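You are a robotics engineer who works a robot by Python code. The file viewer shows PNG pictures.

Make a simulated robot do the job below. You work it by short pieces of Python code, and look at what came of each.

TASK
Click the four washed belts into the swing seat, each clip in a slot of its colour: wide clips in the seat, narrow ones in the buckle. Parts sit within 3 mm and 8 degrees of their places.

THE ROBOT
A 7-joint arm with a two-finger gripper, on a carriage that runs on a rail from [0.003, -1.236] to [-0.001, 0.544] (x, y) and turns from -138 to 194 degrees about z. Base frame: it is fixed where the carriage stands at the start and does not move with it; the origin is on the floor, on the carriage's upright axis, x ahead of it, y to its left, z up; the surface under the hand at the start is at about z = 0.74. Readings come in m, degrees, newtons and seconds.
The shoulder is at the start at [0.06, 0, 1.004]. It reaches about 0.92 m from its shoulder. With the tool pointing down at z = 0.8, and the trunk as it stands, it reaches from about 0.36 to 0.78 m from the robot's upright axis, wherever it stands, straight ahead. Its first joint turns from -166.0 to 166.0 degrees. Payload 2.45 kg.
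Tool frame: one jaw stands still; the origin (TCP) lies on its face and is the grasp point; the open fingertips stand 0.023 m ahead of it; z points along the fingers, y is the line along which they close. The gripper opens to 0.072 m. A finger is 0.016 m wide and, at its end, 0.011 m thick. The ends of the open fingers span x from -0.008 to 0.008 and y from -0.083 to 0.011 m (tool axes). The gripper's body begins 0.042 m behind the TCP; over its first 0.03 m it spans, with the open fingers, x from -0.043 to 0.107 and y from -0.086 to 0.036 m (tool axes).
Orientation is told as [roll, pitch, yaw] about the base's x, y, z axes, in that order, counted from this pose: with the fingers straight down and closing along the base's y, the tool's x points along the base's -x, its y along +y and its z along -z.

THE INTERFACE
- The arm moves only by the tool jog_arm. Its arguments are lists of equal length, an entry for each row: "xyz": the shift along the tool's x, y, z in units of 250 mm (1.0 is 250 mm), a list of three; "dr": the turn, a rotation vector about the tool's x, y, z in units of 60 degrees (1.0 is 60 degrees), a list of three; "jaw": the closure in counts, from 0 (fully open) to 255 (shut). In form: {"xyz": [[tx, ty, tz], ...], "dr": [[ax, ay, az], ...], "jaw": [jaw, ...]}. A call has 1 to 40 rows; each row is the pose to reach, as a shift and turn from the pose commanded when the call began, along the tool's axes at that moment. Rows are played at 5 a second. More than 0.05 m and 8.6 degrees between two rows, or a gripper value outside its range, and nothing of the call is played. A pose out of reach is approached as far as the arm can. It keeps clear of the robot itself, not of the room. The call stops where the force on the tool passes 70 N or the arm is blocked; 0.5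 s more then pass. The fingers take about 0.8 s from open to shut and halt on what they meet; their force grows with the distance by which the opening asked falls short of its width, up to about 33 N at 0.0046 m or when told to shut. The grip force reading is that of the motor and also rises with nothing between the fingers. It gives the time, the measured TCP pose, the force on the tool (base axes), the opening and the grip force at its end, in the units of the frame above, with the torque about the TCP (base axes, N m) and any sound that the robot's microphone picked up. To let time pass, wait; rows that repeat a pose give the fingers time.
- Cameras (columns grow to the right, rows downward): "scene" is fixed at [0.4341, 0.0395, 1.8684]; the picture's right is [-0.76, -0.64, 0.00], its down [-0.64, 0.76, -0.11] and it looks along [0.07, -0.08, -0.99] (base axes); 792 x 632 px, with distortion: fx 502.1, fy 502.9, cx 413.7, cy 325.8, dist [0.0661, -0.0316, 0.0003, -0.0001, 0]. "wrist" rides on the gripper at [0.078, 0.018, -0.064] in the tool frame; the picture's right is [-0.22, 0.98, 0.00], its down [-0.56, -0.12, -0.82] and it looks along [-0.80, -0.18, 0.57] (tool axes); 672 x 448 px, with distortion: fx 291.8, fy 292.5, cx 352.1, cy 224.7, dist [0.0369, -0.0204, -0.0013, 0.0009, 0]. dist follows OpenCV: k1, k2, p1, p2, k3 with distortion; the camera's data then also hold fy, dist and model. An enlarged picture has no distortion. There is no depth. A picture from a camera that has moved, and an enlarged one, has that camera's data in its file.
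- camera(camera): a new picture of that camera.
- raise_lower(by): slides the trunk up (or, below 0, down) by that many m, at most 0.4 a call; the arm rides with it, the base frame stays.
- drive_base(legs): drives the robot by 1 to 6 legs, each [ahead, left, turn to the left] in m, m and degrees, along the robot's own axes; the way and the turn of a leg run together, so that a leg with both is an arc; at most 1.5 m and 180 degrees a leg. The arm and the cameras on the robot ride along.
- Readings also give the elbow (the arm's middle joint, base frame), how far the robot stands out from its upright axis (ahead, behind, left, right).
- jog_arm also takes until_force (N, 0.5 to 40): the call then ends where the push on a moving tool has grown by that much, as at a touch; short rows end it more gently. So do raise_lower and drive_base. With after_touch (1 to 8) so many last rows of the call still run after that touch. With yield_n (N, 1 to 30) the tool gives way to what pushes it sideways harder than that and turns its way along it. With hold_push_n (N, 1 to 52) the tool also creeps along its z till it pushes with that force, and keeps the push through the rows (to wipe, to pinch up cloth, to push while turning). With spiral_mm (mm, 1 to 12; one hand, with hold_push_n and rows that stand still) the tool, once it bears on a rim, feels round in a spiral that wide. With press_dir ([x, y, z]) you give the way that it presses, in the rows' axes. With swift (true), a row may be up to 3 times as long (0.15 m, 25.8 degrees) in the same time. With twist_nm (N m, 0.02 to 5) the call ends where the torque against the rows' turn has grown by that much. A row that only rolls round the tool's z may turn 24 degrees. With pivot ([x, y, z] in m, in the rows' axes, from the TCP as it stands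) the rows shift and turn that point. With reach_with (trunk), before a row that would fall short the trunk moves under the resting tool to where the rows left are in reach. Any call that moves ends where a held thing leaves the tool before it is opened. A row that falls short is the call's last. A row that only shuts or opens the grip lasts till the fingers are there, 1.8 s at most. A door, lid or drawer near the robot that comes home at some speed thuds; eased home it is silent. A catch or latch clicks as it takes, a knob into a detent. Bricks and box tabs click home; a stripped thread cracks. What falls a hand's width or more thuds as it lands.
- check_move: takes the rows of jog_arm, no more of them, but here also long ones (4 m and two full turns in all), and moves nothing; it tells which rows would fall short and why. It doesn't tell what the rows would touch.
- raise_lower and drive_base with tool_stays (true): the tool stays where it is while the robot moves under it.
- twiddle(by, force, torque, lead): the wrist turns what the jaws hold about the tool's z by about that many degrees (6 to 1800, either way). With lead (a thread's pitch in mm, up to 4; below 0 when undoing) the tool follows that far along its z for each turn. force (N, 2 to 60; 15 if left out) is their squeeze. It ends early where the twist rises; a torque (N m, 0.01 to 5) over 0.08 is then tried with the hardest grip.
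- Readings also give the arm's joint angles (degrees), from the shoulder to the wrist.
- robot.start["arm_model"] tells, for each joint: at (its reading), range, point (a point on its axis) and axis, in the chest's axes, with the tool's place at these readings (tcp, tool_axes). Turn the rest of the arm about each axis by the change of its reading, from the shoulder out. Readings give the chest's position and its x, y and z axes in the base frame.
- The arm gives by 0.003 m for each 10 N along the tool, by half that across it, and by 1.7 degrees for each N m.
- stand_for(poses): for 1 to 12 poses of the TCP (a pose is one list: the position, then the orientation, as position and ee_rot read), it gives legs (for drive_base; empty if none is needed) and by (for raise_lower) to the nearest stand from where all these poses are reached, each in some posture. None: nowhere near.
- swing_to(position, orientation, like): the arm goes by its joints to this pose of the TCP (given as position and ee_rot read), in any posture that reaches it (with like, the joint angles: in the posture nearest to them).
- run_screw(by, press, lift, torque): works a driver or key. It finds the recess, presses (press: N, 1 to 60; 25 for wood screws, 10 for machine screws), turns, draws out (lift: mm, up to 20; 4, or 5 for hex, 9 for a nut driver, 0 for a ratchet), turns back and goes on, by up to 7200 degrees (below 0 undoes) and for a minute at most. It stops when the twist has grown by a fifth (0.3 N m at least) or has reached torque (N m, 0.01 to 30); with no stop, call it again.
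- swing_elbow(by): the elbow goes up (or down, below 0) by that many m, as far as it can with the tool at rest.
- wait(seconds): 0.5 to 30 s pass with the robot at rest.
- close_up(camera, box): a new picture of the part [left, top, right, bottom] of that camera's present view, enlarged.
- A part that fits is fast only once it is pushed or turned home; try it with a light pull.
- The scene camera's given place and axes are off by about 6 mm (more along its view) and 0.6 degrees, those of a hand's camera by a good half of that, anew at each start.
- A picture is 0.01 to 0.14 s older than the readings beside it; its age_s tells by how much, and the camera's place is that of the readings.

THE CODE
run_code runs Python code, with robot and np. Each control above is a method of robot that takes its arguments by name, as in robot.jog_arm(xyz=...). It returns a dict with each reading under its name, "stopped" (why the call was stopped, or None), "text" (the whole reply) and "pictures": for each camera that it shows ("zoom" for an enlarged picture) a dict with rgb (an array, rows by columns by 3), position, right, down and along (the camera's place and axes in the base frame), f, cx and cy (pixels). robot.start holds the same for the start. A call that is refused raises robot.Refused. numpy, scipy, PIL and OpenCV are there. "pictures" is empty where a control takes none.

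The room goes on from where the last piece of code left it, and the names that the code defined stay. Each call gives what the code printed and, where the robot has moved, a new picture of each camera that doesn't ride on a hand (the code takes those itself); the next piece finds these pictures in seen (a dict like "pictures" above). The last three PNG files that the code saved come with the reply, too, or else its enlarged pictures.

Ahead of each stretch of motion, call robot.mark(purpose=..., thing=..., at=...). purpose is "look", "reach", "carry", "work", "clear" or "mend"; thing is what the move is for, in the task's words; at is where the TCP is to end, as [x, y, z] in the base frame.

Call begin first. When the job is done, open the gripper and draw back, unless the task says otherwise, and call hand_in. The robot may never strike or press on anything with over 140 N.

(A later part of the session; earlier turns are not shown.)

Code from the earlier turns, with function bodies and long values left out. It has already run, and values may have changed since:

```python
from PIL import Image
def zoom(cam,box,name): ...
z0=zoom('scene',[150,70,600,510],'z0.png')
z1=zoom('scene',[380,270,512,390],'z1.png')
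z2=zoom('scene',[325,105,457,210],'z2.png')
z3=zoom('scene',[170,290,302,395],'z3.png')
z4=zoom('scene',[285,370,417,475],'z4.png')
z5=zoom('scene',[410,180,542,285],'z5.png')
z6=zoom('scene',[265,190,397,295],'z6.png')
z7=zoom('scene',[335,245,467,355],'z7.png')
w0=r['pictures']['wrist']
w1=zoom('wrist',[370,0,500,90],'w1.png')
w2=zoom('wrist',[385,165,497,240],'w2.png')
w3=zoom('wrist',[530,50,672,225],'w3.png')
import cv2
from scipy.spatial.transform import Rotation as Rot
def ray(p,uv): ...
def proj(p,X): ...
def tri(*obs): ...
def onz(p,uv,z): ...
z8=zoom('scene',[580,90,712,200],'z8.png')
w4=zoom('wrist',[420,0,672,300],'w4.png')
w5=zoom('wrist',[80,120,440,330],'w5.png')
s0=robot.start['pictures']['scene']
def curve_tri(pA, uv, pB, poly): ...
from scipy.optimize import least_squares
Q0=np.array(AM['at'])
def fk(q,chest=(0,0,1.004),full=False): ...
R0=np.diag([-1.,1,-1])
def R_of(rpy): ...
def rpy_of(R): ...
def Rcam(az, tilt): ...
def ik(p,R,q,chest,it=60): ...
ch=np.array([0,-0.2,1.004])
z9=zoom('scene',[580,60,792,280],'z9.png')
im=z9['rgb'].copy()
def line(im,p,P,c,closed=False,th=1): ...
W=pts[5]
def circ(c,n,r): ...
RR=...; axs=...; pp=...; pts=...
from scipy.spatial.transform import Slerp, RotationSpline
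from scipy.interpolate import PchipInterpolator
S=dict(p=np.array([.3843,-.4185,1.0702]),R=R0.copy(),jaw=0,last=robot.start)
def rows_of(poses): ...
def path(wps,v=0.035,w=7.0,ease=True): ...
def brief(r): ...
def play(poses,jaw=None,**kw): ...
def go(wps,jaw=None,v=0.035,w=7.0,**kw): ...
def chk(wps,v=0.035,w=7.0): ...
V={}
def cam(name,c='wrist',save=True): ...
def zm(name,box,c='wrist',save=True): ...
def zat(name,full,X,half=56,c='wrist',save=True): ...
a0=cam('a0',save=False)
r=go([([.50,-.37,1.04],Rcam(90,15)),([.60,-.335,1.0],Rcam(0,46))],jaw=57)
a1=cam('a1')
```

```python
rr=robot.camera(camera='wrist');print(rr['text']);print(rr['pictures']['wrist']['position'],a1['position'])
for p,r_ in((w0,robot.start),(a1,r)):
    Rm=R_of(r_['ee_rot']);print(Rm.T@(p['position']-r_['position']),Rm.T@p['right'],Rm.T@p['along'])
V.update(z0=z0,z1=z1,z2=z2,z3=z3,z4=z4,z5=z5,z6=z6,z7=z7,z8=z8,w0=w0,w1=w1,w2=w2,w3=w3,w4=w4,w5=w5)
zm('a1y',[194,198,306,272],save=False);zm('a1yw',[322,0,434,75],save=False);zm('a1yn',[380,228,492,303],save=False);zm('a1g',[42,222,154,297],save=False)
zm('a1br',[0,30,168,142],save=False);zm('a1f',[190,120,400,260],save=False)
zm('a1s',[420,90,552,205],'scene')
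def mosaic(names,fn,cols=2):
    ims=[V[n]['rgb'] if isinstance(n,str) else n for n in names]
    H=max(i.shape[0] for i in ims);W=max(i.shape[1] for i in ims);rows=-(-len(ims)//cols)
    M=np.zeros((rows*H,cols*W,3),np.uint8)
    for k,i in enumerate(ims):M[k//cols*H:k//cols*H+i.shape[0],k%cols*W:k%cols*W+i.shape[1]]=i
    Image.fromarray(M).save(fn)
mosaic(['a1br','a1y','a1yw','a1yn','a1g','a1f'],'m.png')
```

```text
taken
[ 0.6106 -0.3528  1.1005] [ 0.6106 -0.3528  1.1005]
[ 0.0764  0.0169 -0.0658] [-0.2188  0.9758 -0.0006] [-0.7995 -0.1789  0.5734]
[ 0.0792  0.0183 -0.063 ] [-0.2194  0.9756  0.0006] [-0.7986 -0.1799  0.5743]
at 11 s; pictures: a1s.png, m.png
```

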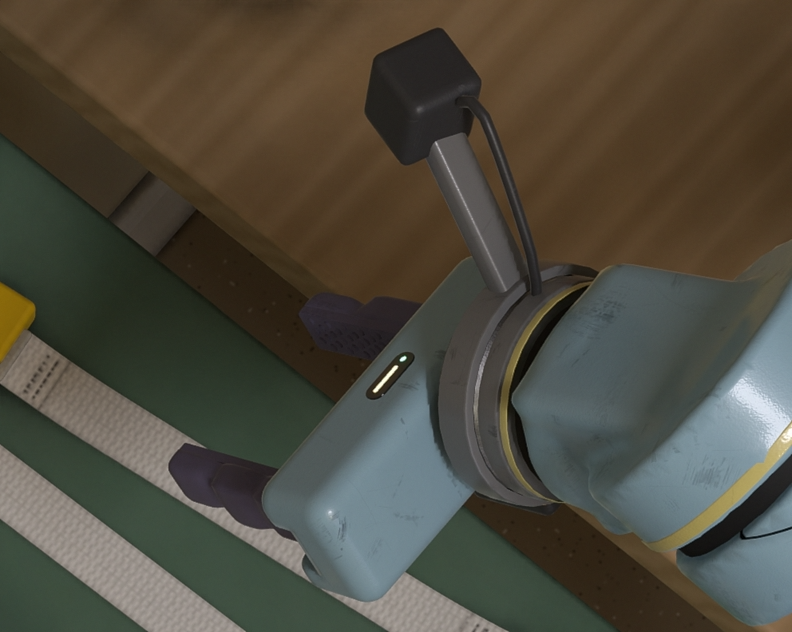

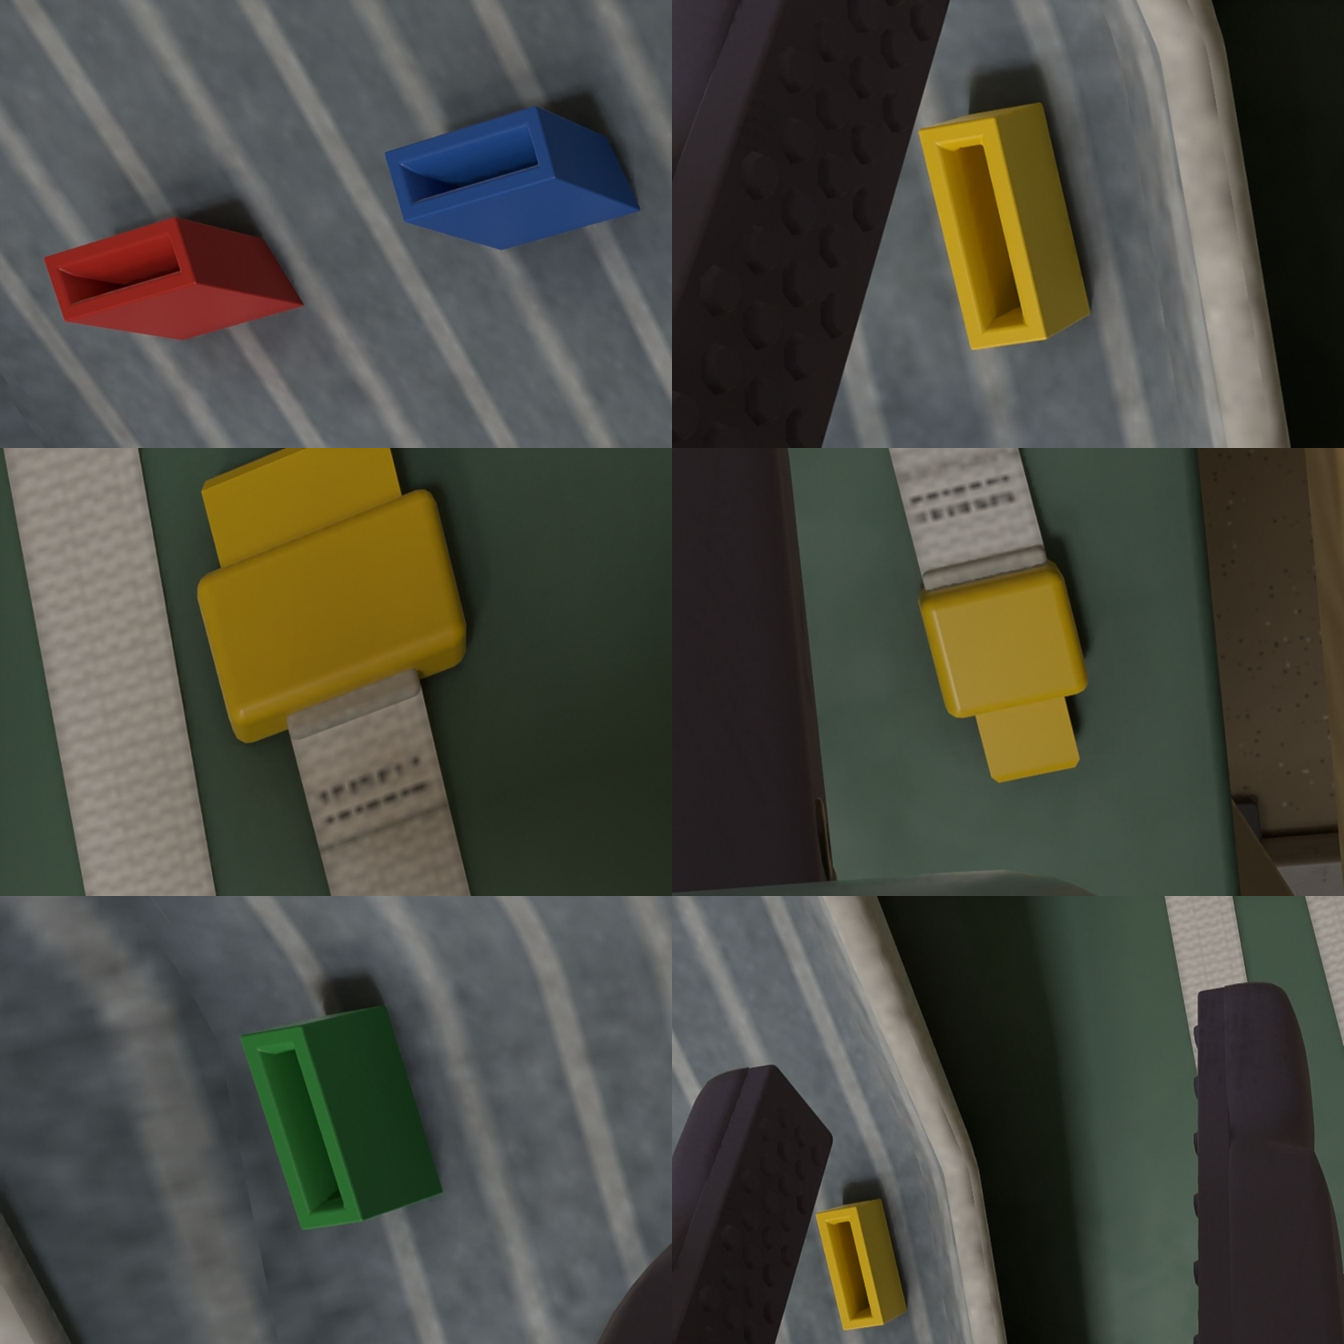

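```python
# stations: pictures that share one camera pose
def station(p): return 'scene' if abs(p['position'][2]-1.8684)<1e-4 else tuple(np.round(p['position'],4))
for n in('w0','w1','w2','w3','w4','w5'): V[n]['tp']=np.array([.3843,-.4185,1.0702]);V[n]['tR']=R0.copy()
def Rc(p):
    U,_,Vt=np.linalg.svd(np.stack([p['right'],p['down'],p['along']],1));return U@Vt
MP=np.array([.078,.018,-.064]);_r=np.array([-.2191,.9757,0]);_a=np.array([-.799,-.1794,.5738]);MR=Rc(dict(right=_r,along=_a,down=np.cross(_a,_r)))
OBS=[]
def addslot(view,slot,pts):
    for s,uv in zip([(1,1),(1,-1),(-1,-1),(-1,1)],pts):
        if uv is not None: OBS.append((view,slot,s,uv))
addslot('a1br','Sb',[(386,152),(537,107),(553,175),(405,222)]);addslot('a1br','Sr',[(45,257),(176,217),(195,282),(63,321)])
addslot('a1y','Sy',[(248,129),(323,119),(373,339),(300,349)]);addslot('a1g','Sg',[(242,140),(302,129),(362,324),(302,333)])
addslot('w3','Sy',[(333,145),(299,151),(331,68),(370,62)]);addslot('w3','Sb',[(397,409),(316,419),(325,404),(408,394)]);addslot('w3','Sr',[(613,382),(526,392),(541,375),(630,365)])
addslot('z7','Sy',[(500,76),(526,45),(616,117),(590,149)]);addslot('z7','Sg',[(136,526),(162,495),(253,569),(228,601)])
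addslot('z6','Sb',[(430,232),(510,136),(546,164),(465,261)]);addslot('z6','Sr',[(226,475),(307,378),(342,406),(261,505)])
addslot('z1','Bb',[(338,253),(385,196),(414,220),(367,276)]);addslot('z1','Br',[(243,370),(290,314),(319,338),(273,395)])
addslot('z1','By',[(478,243),(508,208),(563,253),(534,288)]);addslot('z1','Bg',[(284,487),(310,457),(366,501),(341,532)])
FO=[('a1f',(.008,0,.023),(527,95)),('a1f',(.008,-.056,.023),(102,169)),('a1f',(-.008,-.056,.023),(160,243)),
    ('w5',(.008,-.0718,.023),(202,138)),('w5',(-.008,-.0718,.023),(240,178)),('w5',(.008,0,.023),(512,83))]
SL0=dict(Sb=(.745,-.114,.854),Sr=(.742,-.005,.854),Sy=(.568,-.173,.801),Sg=(.565,.05,.801),Bb=(.475,-.101,.83),Br=(.474,-.041,.83),By=(.429,-.135,.83),Bg=(.426,-.01,.83))
SN=list(SL0);CAL={}
def corr(p,cal=None):
    cal=cal or CAL;q=dict(p);R=Rc(p);pos=np.array(p['position']);st=station(p)
    if st=='scene': d=cal['scene'];pos=pos+d[:3];R=Rot.from_rotvec(d[3:]).as_matrix()@R
    else:
        d=cal['mount'];pos=pos+R@d[:3];R=R@Rot.from_rotvec(d[3:]).as_matrix()
        if st in cal['st']: d=cal['st'][st];pos=pos+d[:3];R=Rot.from_rotvec(d[3:]).as_matrix()@R
    q.update(position=pos,right=R[:,0],down=R[:,1],along=R[:,2]);return q
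def intool(p,cal=None):
    cal=cal or CAL;d=cal['mount'];R=MR@Rot.from_rotvec(d[3:]).as_matrix();q=dict(p);q.update(position=MP+MR@d[:3],right=R[:,0],down=R[:,1],along=R[:,2]);return q
def corner(cal,slot,s):
    L=cal['dim'][0 if slot[0]=='S' else 1]/2;T=cal['dim'][2]/2
    h=(T,L) if slot[1] in 'br' else (L,T);c=cal['slot'][slot];a=c[3]
    x,y=s[0]*h[0],s[1]*h[1];return c[:3]+np.array([x*np.cos(a)-y*np.sin(a),x*np.sin(a)+y*np.cos(a),0])
def BA():
    sts=sorted({station(V[o[0]]) for o in OBS}-{'scene'})
    def un(x): return dict(scene=x[:6],mount=x[6:12],dim=x[12:15],slot={n:x[15+4*i:19+4*i] for i,n in enumerate(SN)},st={s:x[47+6*i:53+6*i] for i,s in enumerate(sts)})
    x0=np.r_[np.zeros(12),.044,.029,.016,np.ravel([list(SL0[n])+[.02] for n in SN]),np.zeros(6*len(sts))]
    def res(x):
        c=un(x);cs={v:corr(V[v],c) for v in {o[0] for o in OBS}};r=[]
        for v,sl,s,uv in OBS:r+=list((proj(cs[v],corner(c,sl,s))[0]-uv)/1.5)
        for v,X,uv in FO:r+=list((proj(intool(V[v],c),np.array(X))[0]-uv)/(V[v]['f']*.0005/.12))
        r+=list(c['scene']/[.006,.006,.01,.01,.01,.01])+list(c['mount']/[.003,.003,.004,.006,.006,.006])
        for s in sts:r+=list(c['st'][s]/[.0006,.0006,.0006,.002,.002,.002])
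        sl=c['slot'];r+=[(sl[a][2]-sl[b][2])/.0002 for a,b in[('Sb','Sr'),('Sy','Sg'),('Bb','Br'),('By','Bg'),('Bb','By')]]+[(sl['Bb'][2]-.83)/.02]
        r+=[(sl[n][3]-sl['Sb'][3])/.005 for n in SN[1:]]
        return np.array(r)
    o=least_squares(res,x0,x_scale=1e-3,loss='soft_l1');CAL.update(un(o.x))
    sd=un(np.sqrt(np.diag(np.linalg.inv(o.jac.T@o.jac))))
    print('rms',np.sqrt((o.fun**2).mean()),'scene',CAL['scene'],'mount',CAL['mount'],'dim',CAL['dim'])
    for n in SN:print(n,CAL['slot'][n],sd['slot'][n])
    print('max st',np.abs(np.array(list(CAL['st'].values()))).max(0))
    e=o.fun[:2*len(OBS)].reshape(-1,2)*1.5
    for k in np.where(np.linalg.norm(e,axis=1)>3.5)[0]:print('  big',OBS[k],e[k].round(1))
BA()
A1=corr(a1);Z0=corr(z0);S0=corr(s0)
print('rim outer')
for uv in [(208,0),(232,65),(258,135),(287,207),(301,300)]: print(curve_tri(A1,uv,Z0,[(338,97),(404,146),(474,205),(524,253),(600,331)]))
print('wood edge')
for uv in [(470,10),(483,150),(500,330)]: print(curve_tri(A1,uv,S0,[(378,65),(500,165),(615,255)]))
zm('s_rim',[310,120,442,225],'scene');zm('a1r',[130,0,520,260])
```

```text
rms 0.631197545176102 scene [-0.0011  0.0039  0.0027  0.0065  0.0044  0.0018] mount [-0.0029 -0.0014 -0.0025 -0.0001  0.0006 -0.0039] dim [0.0439 0.0286 0.0158]
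Sb [ 0.745  -0.1072  0.8483  0.0243] [0.0017 0.0017 0.0017 0.0057]
Sr [0.7419 0.0026 0.8483 0.0246] [0.0021 0.0022 0.0017 0.0065]
Sy [ 0.5673 -0.1668  0.7919  0.0231] [0.0012 0.0013 0.002  0.006 ]
Sg [0.561  0.0523 0.7919 0.0238] [0.0019 0.0024 0.002  0.0065]
Bb [ 0.4698 -0.0909  0.8292  0.0238] [0.0016 0.0028 0.0163 0.0075]
Br [ 0.4683 -0.0308  0.8292  0.0237] [0.0017 0.0024 0.0163 0.0074]
By [ 0.4231 -0.1241  0.8292  0.024 ] [0.0015 0.0032 0.0163 0.0075]
Bg [0.4197 0.0001 0.8292 0.0244] [0.0018 0.0024 0.0163 0.0074]
max st [0.     0.0003 0.0001 0.0008 0.0004 0.0007]
  big ('z1', 'By', (1, -1), (508, 208)) [-3.5  2. ]
rim outer
(array([ 0.7589, -0.2272,  0.8773]), np.float64(0.1))
(array([ 0.7171, -0.2301,  0.8663]), np.float64(0.0))
(array([ 0.6642, -0.2333,  0.8513]), np.float64(0.1))
(array([ 0.597 , -0.2372,  0.8264]), np.float64(0.0))
(array([ 0.4953, -0.2302,  0.818 ]), np.float64(0.0))
wood edge
(array([ 0.7376, -0.425 ,  0.8128]), np.float64(0.0))
(array([ 0.6222, -0.4306,  0.7994]), np.float64(0.0))
(array([ 0.4383, -0.4321,  0.7999]), np.float64(0.0))
at 11 s; pictures: s_rim.png, a1r.png
```

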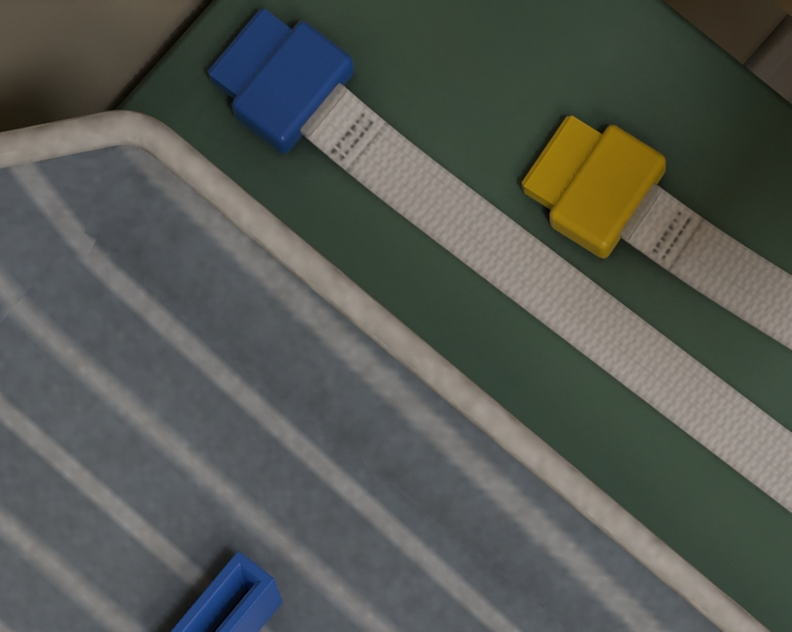

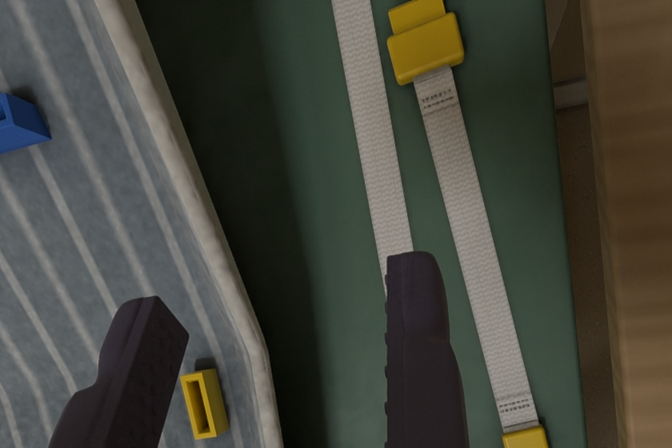

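```python
def mask(p,c):
    h=cv2.cvtColor(cv2.GaussianBlur(p['rgb'],(0,0),1.0),cv2.COLOR_RGB2HSV).astype(int);H,Sa,Va=h[...,0],h[...,1],h[...,2]
    f=cv2.GaussianBlur(p['rgb'],(0,0),1.0).astype(float);R,G,B=f[...,0],f[...,1],f[...,2]
    core={'y':(H>17)&(H<32)&(Sa>170),'b':(H>100)&(H<120)&(Sa>130),'r':((H<8)|(H>172))&(Sa>140),'g':(H>52)&(H<72)&(Sa>125)}[c]&(Va>35)
    sc={'y':(R+G)/2-B,'b':B-(R+G)/2,'r':R-(G+B)/2,'g':G-(R+B)/2}[c]
    k=np.ones((9,9),np.uint8);core=cv2.morphologyEx(core.astype(np.uint8),cv2.MORPH_OPEN,np.ones((3,3),np.uint8))
    thr=(cv2.dilate(sc,k)+cv2.erode(sc,k))/2
    return ((cv2.erode(core,np.ones((7,7),np.uint8))>0)|((cv2.dilate(core,np.ones((7,7),np.uint8))>0)&(sc>thr))).astype(np.uint8)
def contour(p,c,near=None,excl=None,allc=False):
    m=mask(p,c);cs=[x[:,0].astype(float) for x in cv2.findContours(m,cv2.RETR_EXTERNAL,cv2.CHAIN_APPROX_NONE)[0] if cv2.contourArea(x)>400]
    C=np.vstack(cs) if allc else (max(cs,key=len) if near is None else min(cs,key=lambda x:np.linalg.norm(x.mean(0)-near)))
    H,W=m.shape;ok=(C[:,0]>3)&(C[:,1]>3)&(C[:,0]<W-4)&(C[:,1]<H-4)
    for e in excl or []: ok&=np.array([cv2.pointPolygonTest(np.array(e,np.float32),(float(a),float(b)),False)<0 for a,b in C])
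    return C[ok][::3]
_t=np.radians([0,22.5,45,67.5,90]);_D=np.unique(np.round([[np.cos(a)*np.cos(b),np.cos(a)*np.sin(b),np.sin(a)] for a in _t for b in _t],6),axis=0)
_S=np.array([[a,b,c] for a in(-1,1) for b in(-1,1) for c in(-1,1)])
# clip frame: x = tongue direction, y = width, z = top normal; origin = body centre
DIM={'w':np.array([.026,.042,.014,.0025,.016,.033,.005]),'n':np.array([.026,.028,.014,.0025,.016,.018,.005])}
def clip_pts(d):
    L,W,T,r,tl,tw,tt=d
    body=(_S[:,None,:]*((np.array([L,W,T])/2-r)+r*_D[None])).reshape(-1,3)
    tg=[[x,b*(tw/2-k),c*(tt/2-k)] for x,k in((L/2-.001,0),(L/2+tl-.002,0),(L/2+tl,.001)) for b in(-1,1) for c in(-1,1)]
    return body,np.array(tg)
def hull(q): return q[cv2.convexHull(q.astype(np.float32),returnPoints=False)[:,0]]
def sdist(h,C):
    e=np.roll(h,-1,0)-h;l=np.linalg.norm(e,axis=1);k=l>1e-6;n=np.stack([e[k,1],-e[k,0]],1)/l[k,None];h=h[k]
    if ((h.mean(0)-h[0])@n[0])>0:n=-n
    return (C@n.T-(h*n).sum(1)).max(1)
def sil(pc,X,R,d): return [hull(proj(pc,P@R.T+X)) for P in clip_pts(d)]
def silres(pc,C,X,R,d):
    a,b=sil(pc,X,R,d);return np.minimum(sdist(a,C),sdist(b,C))+0.5
def draw(pc,X,R,d,C=None,im=None):
    im=pc['rgb'].copy() if im is None else im
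    for h in sil(pc,X,R,d):cv2.polylines(im,[np.round(h*16).astype(np.int32)],True,(255,255,255),1,cv2.LINE_AA,4)
    if C is not None:
        for u,v in C.astype(int):im[v,u]=(255,0,255)
    return im
def Rclip(yaw,pitch=0,roll=0): return Rot.from_euler('ZYX',[yaw,pitch,roll],degrees=True).as_matrix()
def fitclip(views,c,k,X0,yaw,dims=False,z=None,pr=(0,0),spr=.3,excl={},show=True,zs=.0003):
    pcs=[corr(V[v]) for v in views];Cs=[contour(p,c,proj(p,X0)[0],excl.get(v)) for p,v in zip(pcs,views)];n=len(views)
    def un(x): return x[:3],Rclip(*x[3:6]*1e3),(x[6:13] if dims else DIM[k]),x[13:].reshape(n,3)
    def res(x):
        X,R,d,o=un(x);r=[silres(p,C,X+oo,R,d)/3 for p,C,oo in zip(pcs,Cs,o)]
        r=np.concatenate(r);r=np.sign(r)*np.sqrt(2*(np.sqrt(1+(r*3)**2)-1))/3
        return np.r_[r,np.ravel([oo/(.0004+.001*np.linalg.norm(p['position']-X0)) for oo,p in zip(o,pcs)]),(x[4:6]*1e3-pr)/spr,(x[6:13]-DIM[k])/.003,0 if z is None else (X[2]-z)/zs]
    o=least_squares(res,np.r_[X0,yaw/1e3,np.array(pr)/1e3,DIM[k],np.zeros(3*n)],x_scale=1e-3,diff_step=None,max_nfev=80)
    X,R,d,of=un(o.x);print(c,k,'X',X,'ypr',(o.x[3:6]*1e3).round(1),'d',d*1e3 if dims else '','off',(of*1e3).round(1).tolist())
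    return X,R,d,[draw(p,X+oo,R,d,C) for p,C,oo in zip(pcs,Cs,of)]
fa=fitclip(['z2','w2','a1yw'],'y','w',np.array([.771,-.345,.747]),7,dims=True)
fb=fitclip(['z5','w1','a1yn'],'y','n',np.array([.502,-.378,.747]),187,dims=True)
mosaic(fa[3]+fb[3],'m.png',3)
```

```text
y w X [ 0.7723 -0.3462  0.7447] ypr [ 7.   0.1 -0.1] d [25.1436 44.6197  9.5155  1.374  16.5822 34.2386  3.512 ] off [[-0.5, -0.5, 0.3], [0.3, -0.8, 0.0], [-0.1, 0.6, -0.1]]
y n X [ 0.5017 -0.3808  0.7433] ypr [187.5   0.3  -0. ] d [25.3715 28.6326 13.1946  2.4172 16.5943 18.1778  5.2314] off [[0.8, -0.2, 0.3], [0.2, -0.8, 0.9], [-0.4, 0.7, -0.8]]
at 11 s; pictures: none, as the robot has not moved
```

View /workdir/runs/start0/m.png

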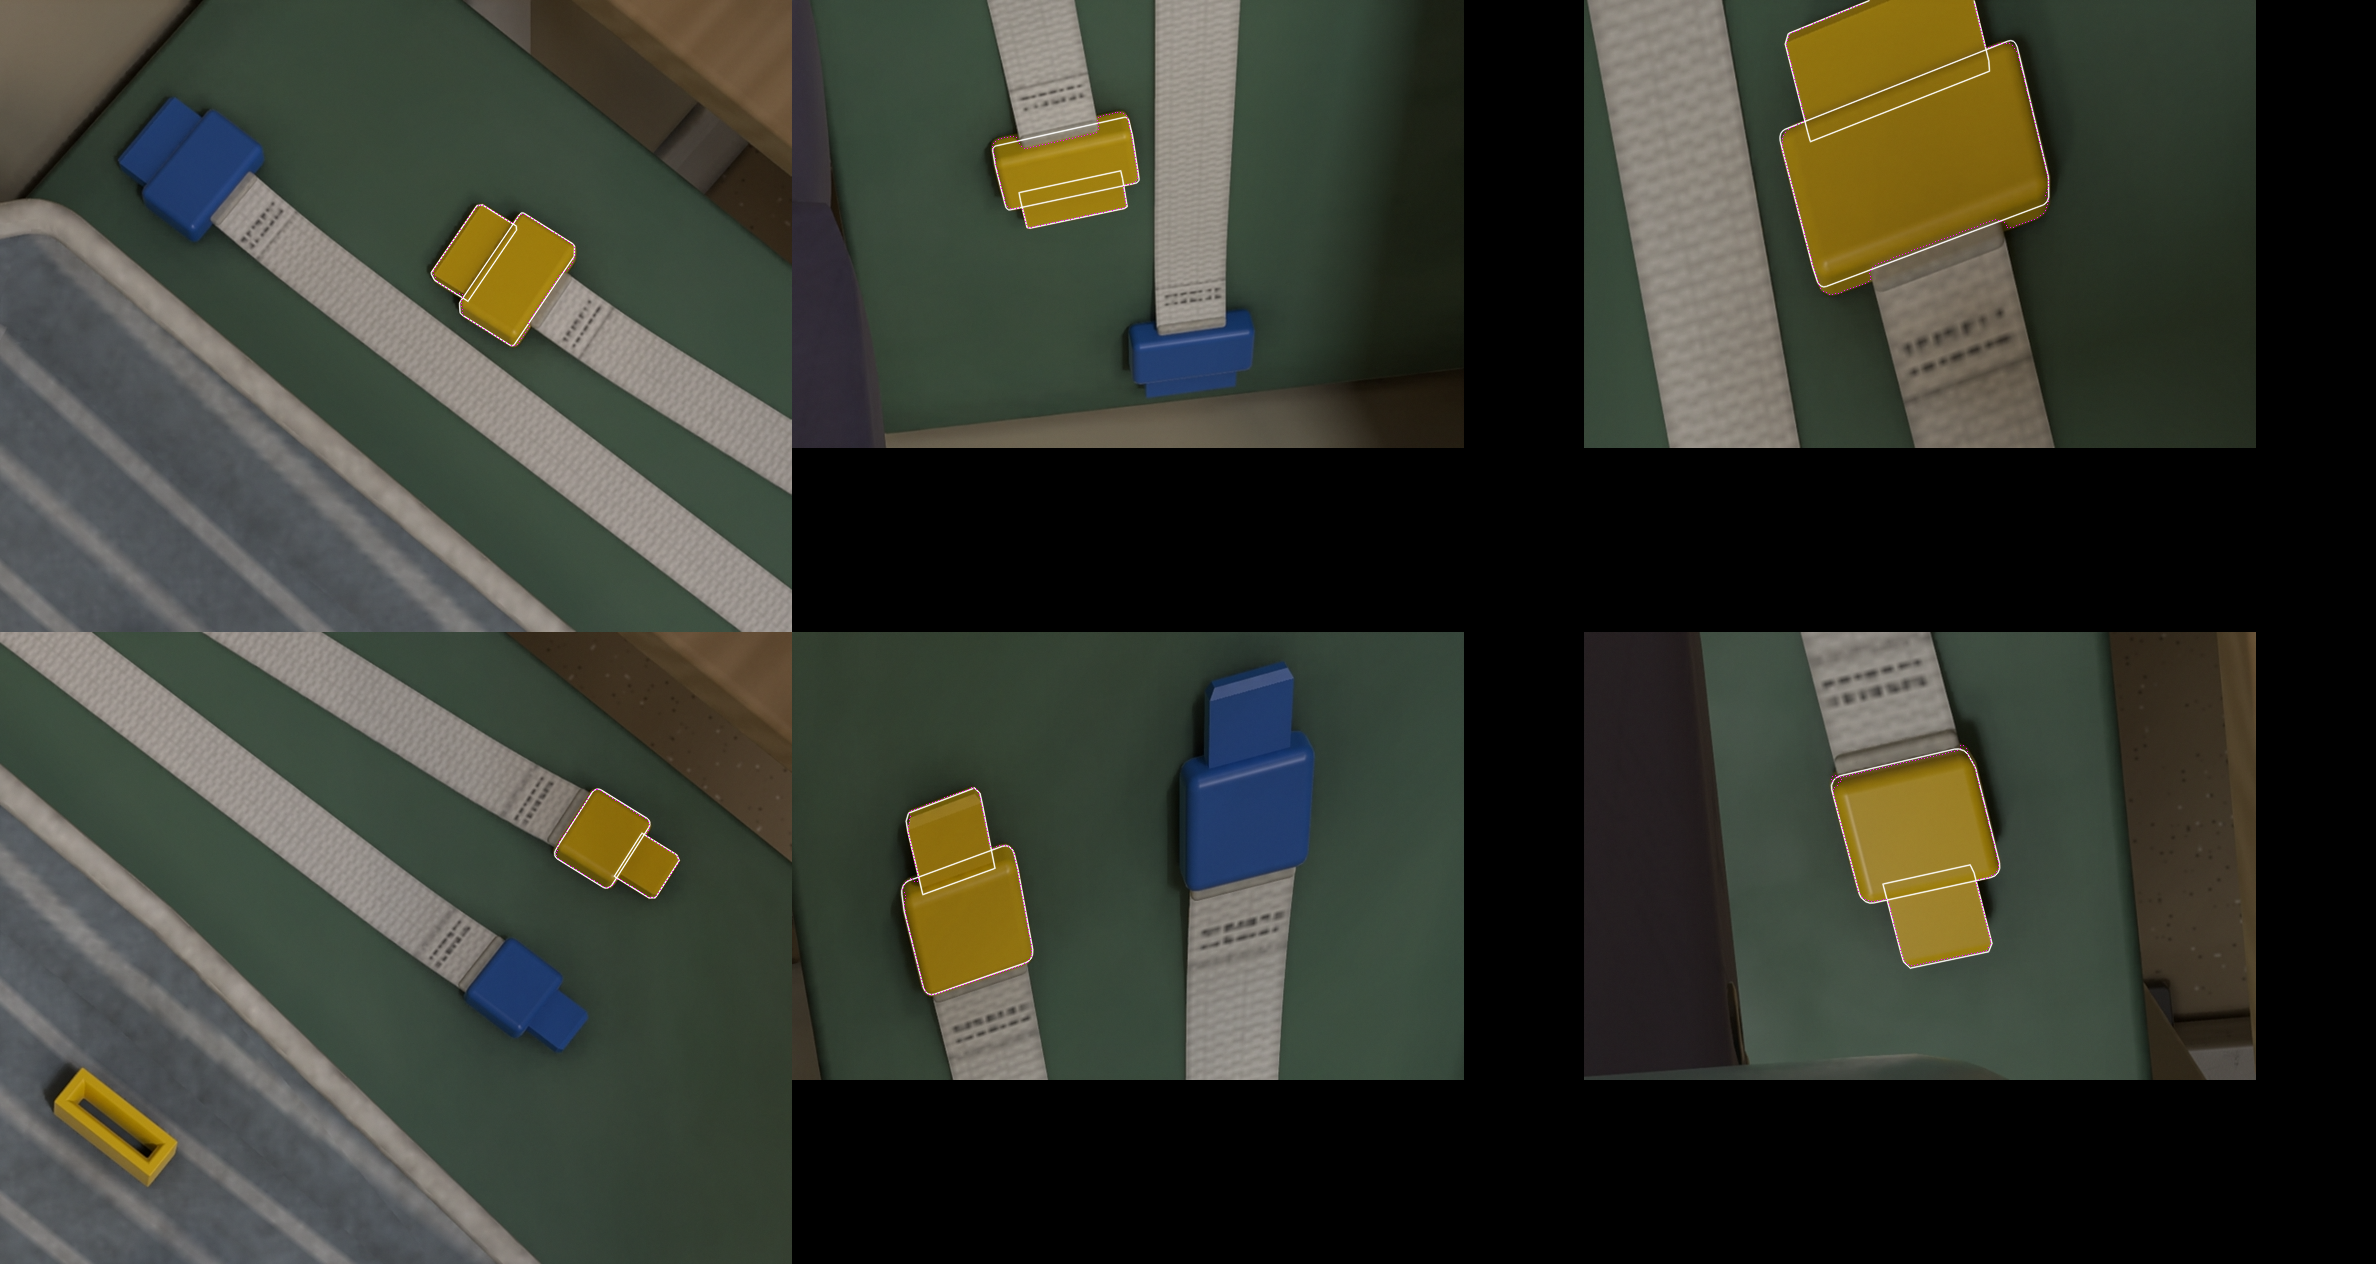

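```python
def boxpts(lo,hi): return np.array([[x,y,z] for x in(lo[0],hi[0]) for y in(lo[1],hi[1]) for z in(lo[2],hi[2])])
def nostrap(pc,C,X,R,d):
    h=hull(proj(pc,boxpts((-d[0]/2-.012,-.0135,-.004),(-d[0]/2+.0012,.0135,.004))@R.T+X));return C[sdist(h,C)>0]
DIM={'w':np.array([.0253,.0446,.013,.0024,.0165,.034,.005]),'n':np.array([.0253,.0286,.013,.0024,.0165,.018,.005])}
def rob(r): return np.sign(r)*np.sqrt(2*(np.sqrt(1+r**2)-1))/3
def fitclip(views,c,k,X0,yaw,dims=False,z=None,pr=(0,0),spr=.3,excl={},zs=.0003):
    X0=np.array(X0,float)
    pcs=[corr(V[v]) for v in views];C0=[contour(p,c,proj(p,X0)[0],excl.get(v)) for p,v in zip(pcs,views)];n=len(views);Cs=list(C0)
    def un(x): return x[:3],Rclip(*x[3:6]*1e3),(x[6:13] if dims else DIM[k]),x[13:].reshape(n,3)
    def res(x):
        X,R,d,o=un(x);r=rob(np.concatenate([silres(p,C,X+oo,R,d) for p,C,oo in zip(pcs,Cs,o)]))
        return np.r_[r,np.ravel([oo/(.0004+.001*np.linalg.norm(p['position']-X0)) for oo,p in zip(o,pcs)]),(x[4:6]*1e3-pr)/spr,(x[6:13]-DIM[k])/.003,0 if z is None else (X[2]-z)/zs]
    x=np.r_[X0,yaw/1e3,np.array(pr)/1e3,DIM[k],np.zeros(3*n)]
    for it in range(3):
        x=least_squares(res,x,x_scale=1e-3,max_nfev=50).x;X,R,d,of=un(x)
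        Cs=[nostrap(p,C,X+oo,R,d) for p,C,oo in zip(pcs,C0,of)]
    print(c,k,'X',X,'ypr',(x[3:6]*1e3).round(1),'d',d*1e3 if dims else '','off',(of*1e3).round(1).tolist())
    return X,R,d,[draw(p,X+oo,R,d,C) for p,C,oo in zip(pcs,Cs,of)]
fa=fitclip(['z2','w2','a1yw'],'y','w',[.771,-.345,.745],7,dims=True)
fb=fitclip(['z5','w1','a1yn'],'y','n',[.502,-.378,.745],187,dims=True)
fc=fitclip(['z2','w2'],'b','w',[.892,-.30,.745],2)
fd=fitclip(['z5','w1'],'b','n',[.492,-.312,.745],182)
```

```text
y w X [ 0.771  -0.3463  0.7451] ypr [ 7.1 -0.  -0.1] d [26.6268 44.5158 13.0026  2.9012 16.2474 34.0583  5.1544] off [[0.3, -0.3, 0.0], [-0.1, -0.9, -0.3], [0.0, 0.6, 0.2]]
y n X [ 0.5022 -0.3808  0.7433] ypr [187.5   0.1   0. ] d [26.4018 28.6809 12.7481  2.7506 16.2137 18.1275  5.7603] off [[0.3, -0.3, 0.1], [0.0, -0.8, 0.1], [-0.1, 0.8, -0.1]]
b w X [ 0.8929 -0.3     0.744 ] ypr [ 1.8 -0.2 -0. ] d  off [[-0.4, -0.5, -0.1], [0.2, 0.2, 0.0]]
b n X [ 0.494  -0.3126  0.7358] ypr [182.4  -0.1  -0.1] d  off [[-2.7, -3.4, 0.9], [0.8, 1.0, -0.3]]
at 11 s; pictures: none, as the robot has not moved
```

```python
DIM={'w':np.array([.0263,.0444,.0128,.0028,.0162,.034,.0054]),'n':np.array([.0263,.0285,.0128,.0028,.0162,.018,.0054])}
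def grasp(X,Rk,Rt,k,s=0.,h=0.001,gap=0.0015):
    tip=X+s*Rk[:,0]+h*Rk[:,2];return tip-0.023*Rt[:,2]+(DIM[k][1]/2+gap)*Rt[:,1]
Rt=Rcam(1.8,46);g=grasp(fc[0],fc[1],Rt,'w');print(g)
r=go([([.745,-.338,.905],Rt),(g-0.04*Rt[:,2]+.003*Rt[:,1],Rt)],v=0.03)
a2=cam('a2');zat('a2c',corr(a2),fc[0],84);zat('a2y',corr(a2),fa[0],84,save=False)
f2=fitclip(['z2','w2','a2c'],'b','w',fc[0],2,dims=True);Image.fromarray(f2[3][2]).save('a2c.png')
```

```text
[ 0.8771 -0.3242  0.7609]
t 14.4 pos [0.8502, -0.3268, 0.7874] rot [-0.2, 46.1, -178.4] F [0.3, -0.7, 0.0] M [-0.01, -0.01, -0.02] gap 0.056 0.1 q [26.7, 78.0, 42.1, 59.6, 96.9, -19.4, 51.6] stop None
  > joints allow a turn about the tool's z of: [170.0, -220.0]
  off mm [ 1.8  1.3 -1.3] deg [ 0.14 -0.1  -0.06]
b w X [ 0.8923 -0.2982  0.7456] ypr [ 2.7 -0.1 -0. ] d [24.9875 43.1743  9.6844  0.0001 17.3589 34.53    1.0392] off [[-0.8, -1.8, 0.4], [-0.1, -1.7, -0.5], [0.2, 0.7, -0.1]]
at 14 s; pictures: scene, a2.png, a2c.png
```

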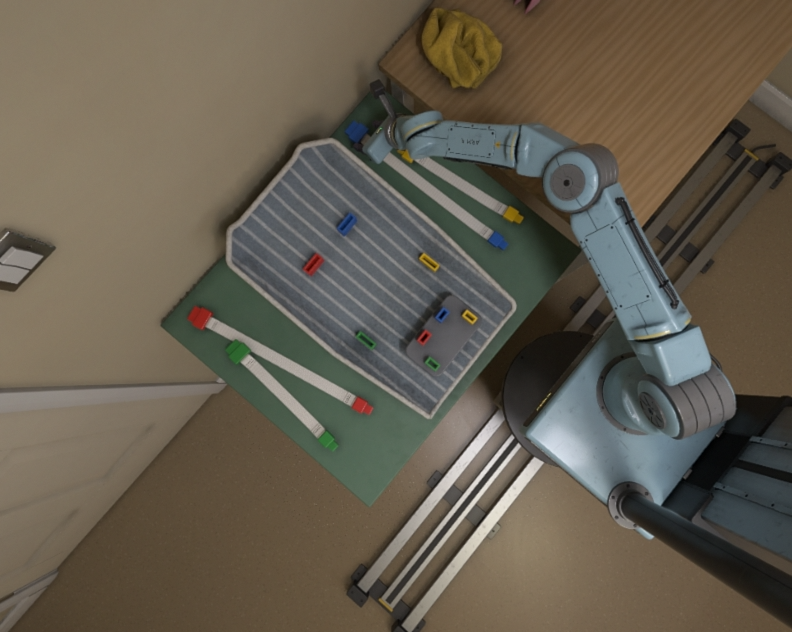

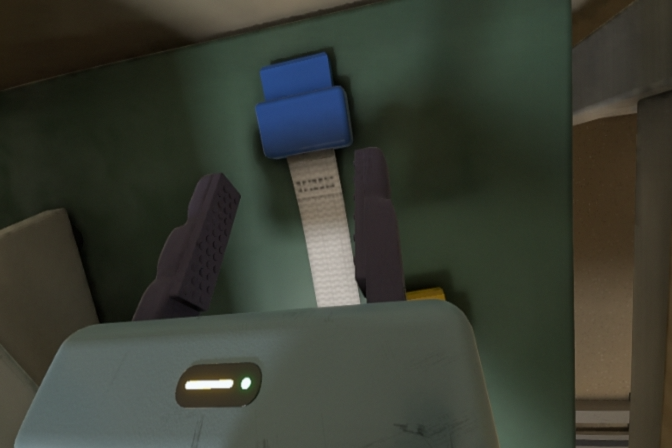

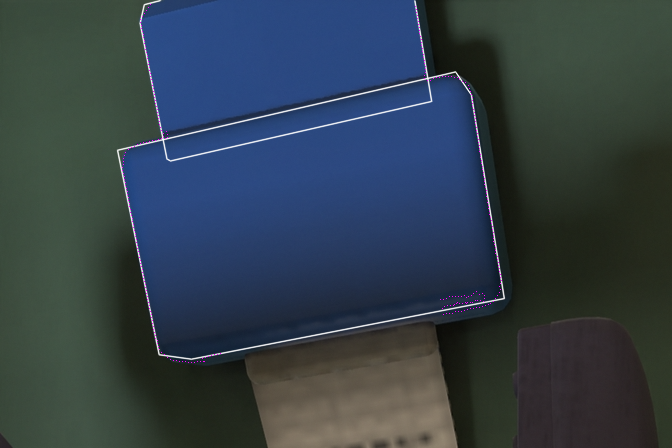

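```python
from scipy.ndimage import map_coordinates
def score(p,c):
    f=cv2.GaussianBlur(p['rgb'].astype(np.float32),(0,0),1.2);R,G,B=f[...,0],f[...,1],f[...,2]
    return {'y':(R+G)/2-B,'b':B-(R+G)/2,'r':R-(G+B)/2,'g':G-(R+B)/2}[c]/(R+G+B+40)
def samples(hs,step=5):
    P=[];N=[]
    for i,h in enumerate(hs):
        hh=np.vstack([h,h[:1]]);e=np.diff(hh,axis=0);l=np.linalg.norm(e,axis=1)+1e-9;s=np.r_[0,np.cumsum(l)];t=np.arange(0,s[-1],step)
        k=np.searchsorted(s,t,'right')-1;p=hh[k]+e[k]*((t-s[k])/l[k])[:,None];n=np.stack([e[k,1],-e[k,0]],1)/l[k,None]
        n*=np.sign(((p-h.mean(0))*n).sum(1))[:,None];ok=np.ones(len(p),bool)
        for j,h2 in enumerate(hs):
            if j!=i: ok&=sdist(h2,p)>4
        P.append(p[ok]);N.append(n[ok])
    return np.vstack(P),np.vstack(N)
def findedges(sc,P,N,rad,thr=.008):
    H,W=sc.shape;t=np.arange(-rad,rad+.01,.5);T=np.stack([-N[:,1],N[:,0]],1);g=0
    for o in(-2,0,2):
        Q=P[:,None]+N[:,None]*t[None,:,None]+T[:,None]*o;g=g-np.gradient(map_coordinates(sc,[Q[...,1],Q[...,0]],order=1,mode='nearest'),.5,axis=1)/3
    g=cv2.GaussianBlur(g,(5,1),1.0);i=g.argmax(1);C=P+N*t[i][:,None]
    ok=(g.max(1)>thr)&(i>0)&(i<len(t)-1)&(C[:,0]>3)&(C[:,1]>3)&(C[:,0]<W-4)&(C[:,1]<H-4);return C[ok]
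def occl(p,gap):
    q=intool(p);B=[boxpts((-.0085,-.0005,-.03),(.0085,.012,.0235)),boxpts((-.010,.002,-.04),(.010,.014,.004)),boxpts((-.0085,-gap-.012,-.03),(.0085,-gap+.0005,.0235)),boxpts((-.010,-gap-.014,-.04),(.010,-gap-.002,.004)),boxpts((-.017,-.086,-.066),(.017,.026,-.042))]
    return [hull(proj(q,b)) for b in B]
def efit(pc,c,k,X0,R0_,occ=[],sp=(.01,.01,.01),sr=(3,3,3),rads=(14,8,5,4),dims=False,lab=''):
    # pose in pc's frame; rotation prior about the clip's own axes
    sc=score(pc,c);x=np.r_[np.zeros(6),DIM[k]]
    def un(x): return X0+x[:3],R0_@Rot.from_rotvec(x[3:6]*1e3,degrees=True).as_matrix(),(x[6:] if dims else DIM[k])
    for rad in rads:
        X,R,d=un(x);P,N=samples(sil(pc,X,R,d));C=nostrap(pc,findedges(sc,P,N,rad),X,R,d)
        for h in occ:C=C[sdist(hull(np.array(h,float)),C)>3]
        o=least_squares(lambda x:np.r_[rob(silres(pc,C,*un(x))-.5),x[:3]/sp,x[3:6]*1e3/sr,(x[6:]-DIM[k])/.0005],x,x_scale=1e-3,max_nfev=40);x=o.x
    X,R,d=un(x);sd=np.sqrt(np.diag(np.linalg.inv(o.jac.T@o.jac)))[:6]*1e3
    print(lab,'X',X,'drot',(x[3:6]*1e3).round(1),'sd',sd.round(2),'med',np.median(np.abs(silres(pc,C,X,R,d)-.5)).round(2),len(C),d*1e3 if dims else '')
    return X,R,draw(pc,X,R,d,C)
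p=zat('a2c',corr(a2),fc[0]+[.008,0,0],105);pc=corr(p)
e1=efit(pc,'b','w',f2[0],fc[1],occl(p,.056),sr=(.3,.3,3))
e2=efit(pc,'b','w',np.r_[e1[0][:2],.744],fc[1],occl(p,.056),sp=(.01,.01,.0005),sr=(.3,.3,3),dims=True)
def tcp_from_cam(p):
    pc=corr(p);q=intool(p);R=Rc(pc)@Rc(q).T;return pc['position']-R@q['position'],R
for n in('w0','a0','a1','a2'):
    tp,tR=tcp_from_cam(V[n]);print(n,(tp-V[n]['tp'])*1e3,Rot.from_matrix(tR@V[n]['tR'].T).as_rotvec(degrees=True))
mosaic([e1[2],e2[2]],'m.png')
```

```text
X [ 0.8931 -0.297   0.7441] drot [-0.1  0.   0.1] sd [0.13 0.11 0.32 0.29 0.28 0.22] med 0.45 165 
 X [ 0.8921 -0.297   0.7441] drot [-0.1  0.   0.1] sd [0.15 0.16 0.47 0.29 0.29 0.22] med 0.42 171 [27.0256 44.2319 12.9551  2.7475 16.7709 33.8677  5.4191]
w0 [ 0.6198 -0.2095  1.2189] [-0.026  -0.0623  0.0279]
a0 [ 0.3871  0.5943 -0.7758] [ 0.0278 -0.0241  0.1932]
a1 [ 2.0154 -0.066  -0.1538] [ 0.0306  0.2438 -0.0552]
a2 [2.5355 1.1311 1.209 ] [ 0.0451 -0.1617 -0.0157]
at 14 s; pictures: a2c.png, m.png
```

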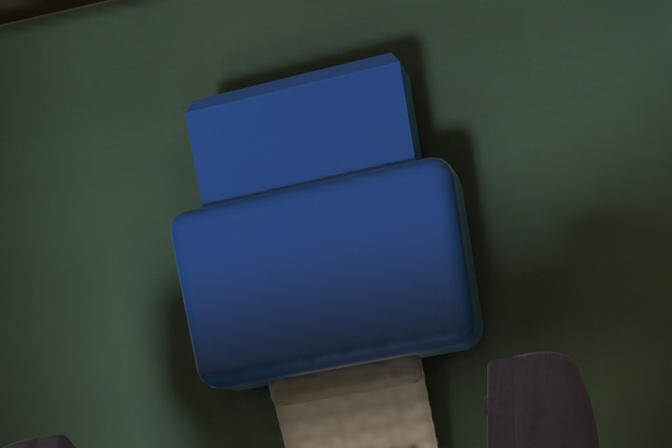

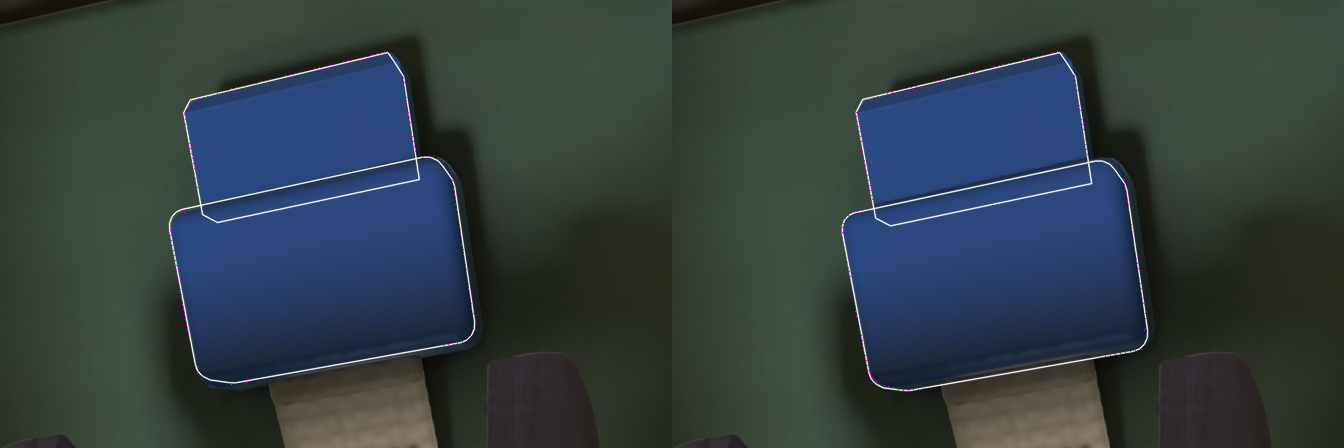

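```python
def pfit(pc,C,k,X0,R0_,sp=(.01,.01,.01),sr=(3,3,3),lab=''):
    C=np.array(C,float)
    def un(x): return X0+x[:3],R0_@Rot.from_rotvec(x[3:6]*1e3,degrees=True).as_matrix(),DIM[k]
    o=least_squares(lambda x:np.r_[(silres(pc,C,*un(x))-.5)/1.2,x[:3]/sp,x[3:6]*1e3/sr],np.zeros(6),x_scale=1e-3)
    X,R,d=un(o.x);print(lab,'X',X,'drot',(o.x[3:]*1e3).round(1),'sd',(np.sqrt(np.diag(np.linalg.inv(o.jac.T@o.jac)))*1e3).round(2),'res',(o.fun[:len(C)]*1.2).round(1))
    return X,R,draw(pc,X,R,d,C)
C=[(173,230),(184,300),(195,365),(463,192),(472,255),(482,320),(220,389),(255,385),(440,353),(465,348),(185,211),(430,158),(187,120),(201,200),(411,80),(421,150),(200,98),(290,76),(385,54)]
e3=pfit(pc,C,'w',e1[0],e1[1],sr=(.3,.3,3))
def bright(im,g=0.6,s=2): return cv2.resize(((im/255.)**g*255).astype(np.uint8),None,fx=s,fy=s,interpolation=cv2.INTER_CUBIC)
Image.fromarray(bright(e3[2])).save('m.png')
p2=zat('a2d',corr(a2),fc[0]+[.0,-.015,0],56);Image.fromarray(bright(p2['rgb'])).save('a2d.png')
```

```text
X [ 0.8916 -0.2987  0.7473] drot [-0.   0.1  0. ] sd [0.1  0.11 0.31 0.29 0.27 0.18] res [-2.  -0.2  1.1  0.1 -0.2  0.2  1.9 -0.7  0.1 -0.5  0.6  0.4 -0.3  0.5
  0.1 -0.6  0.   0.4 -0.4]
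at 14 s; pictures: m.png, a2d.png
```

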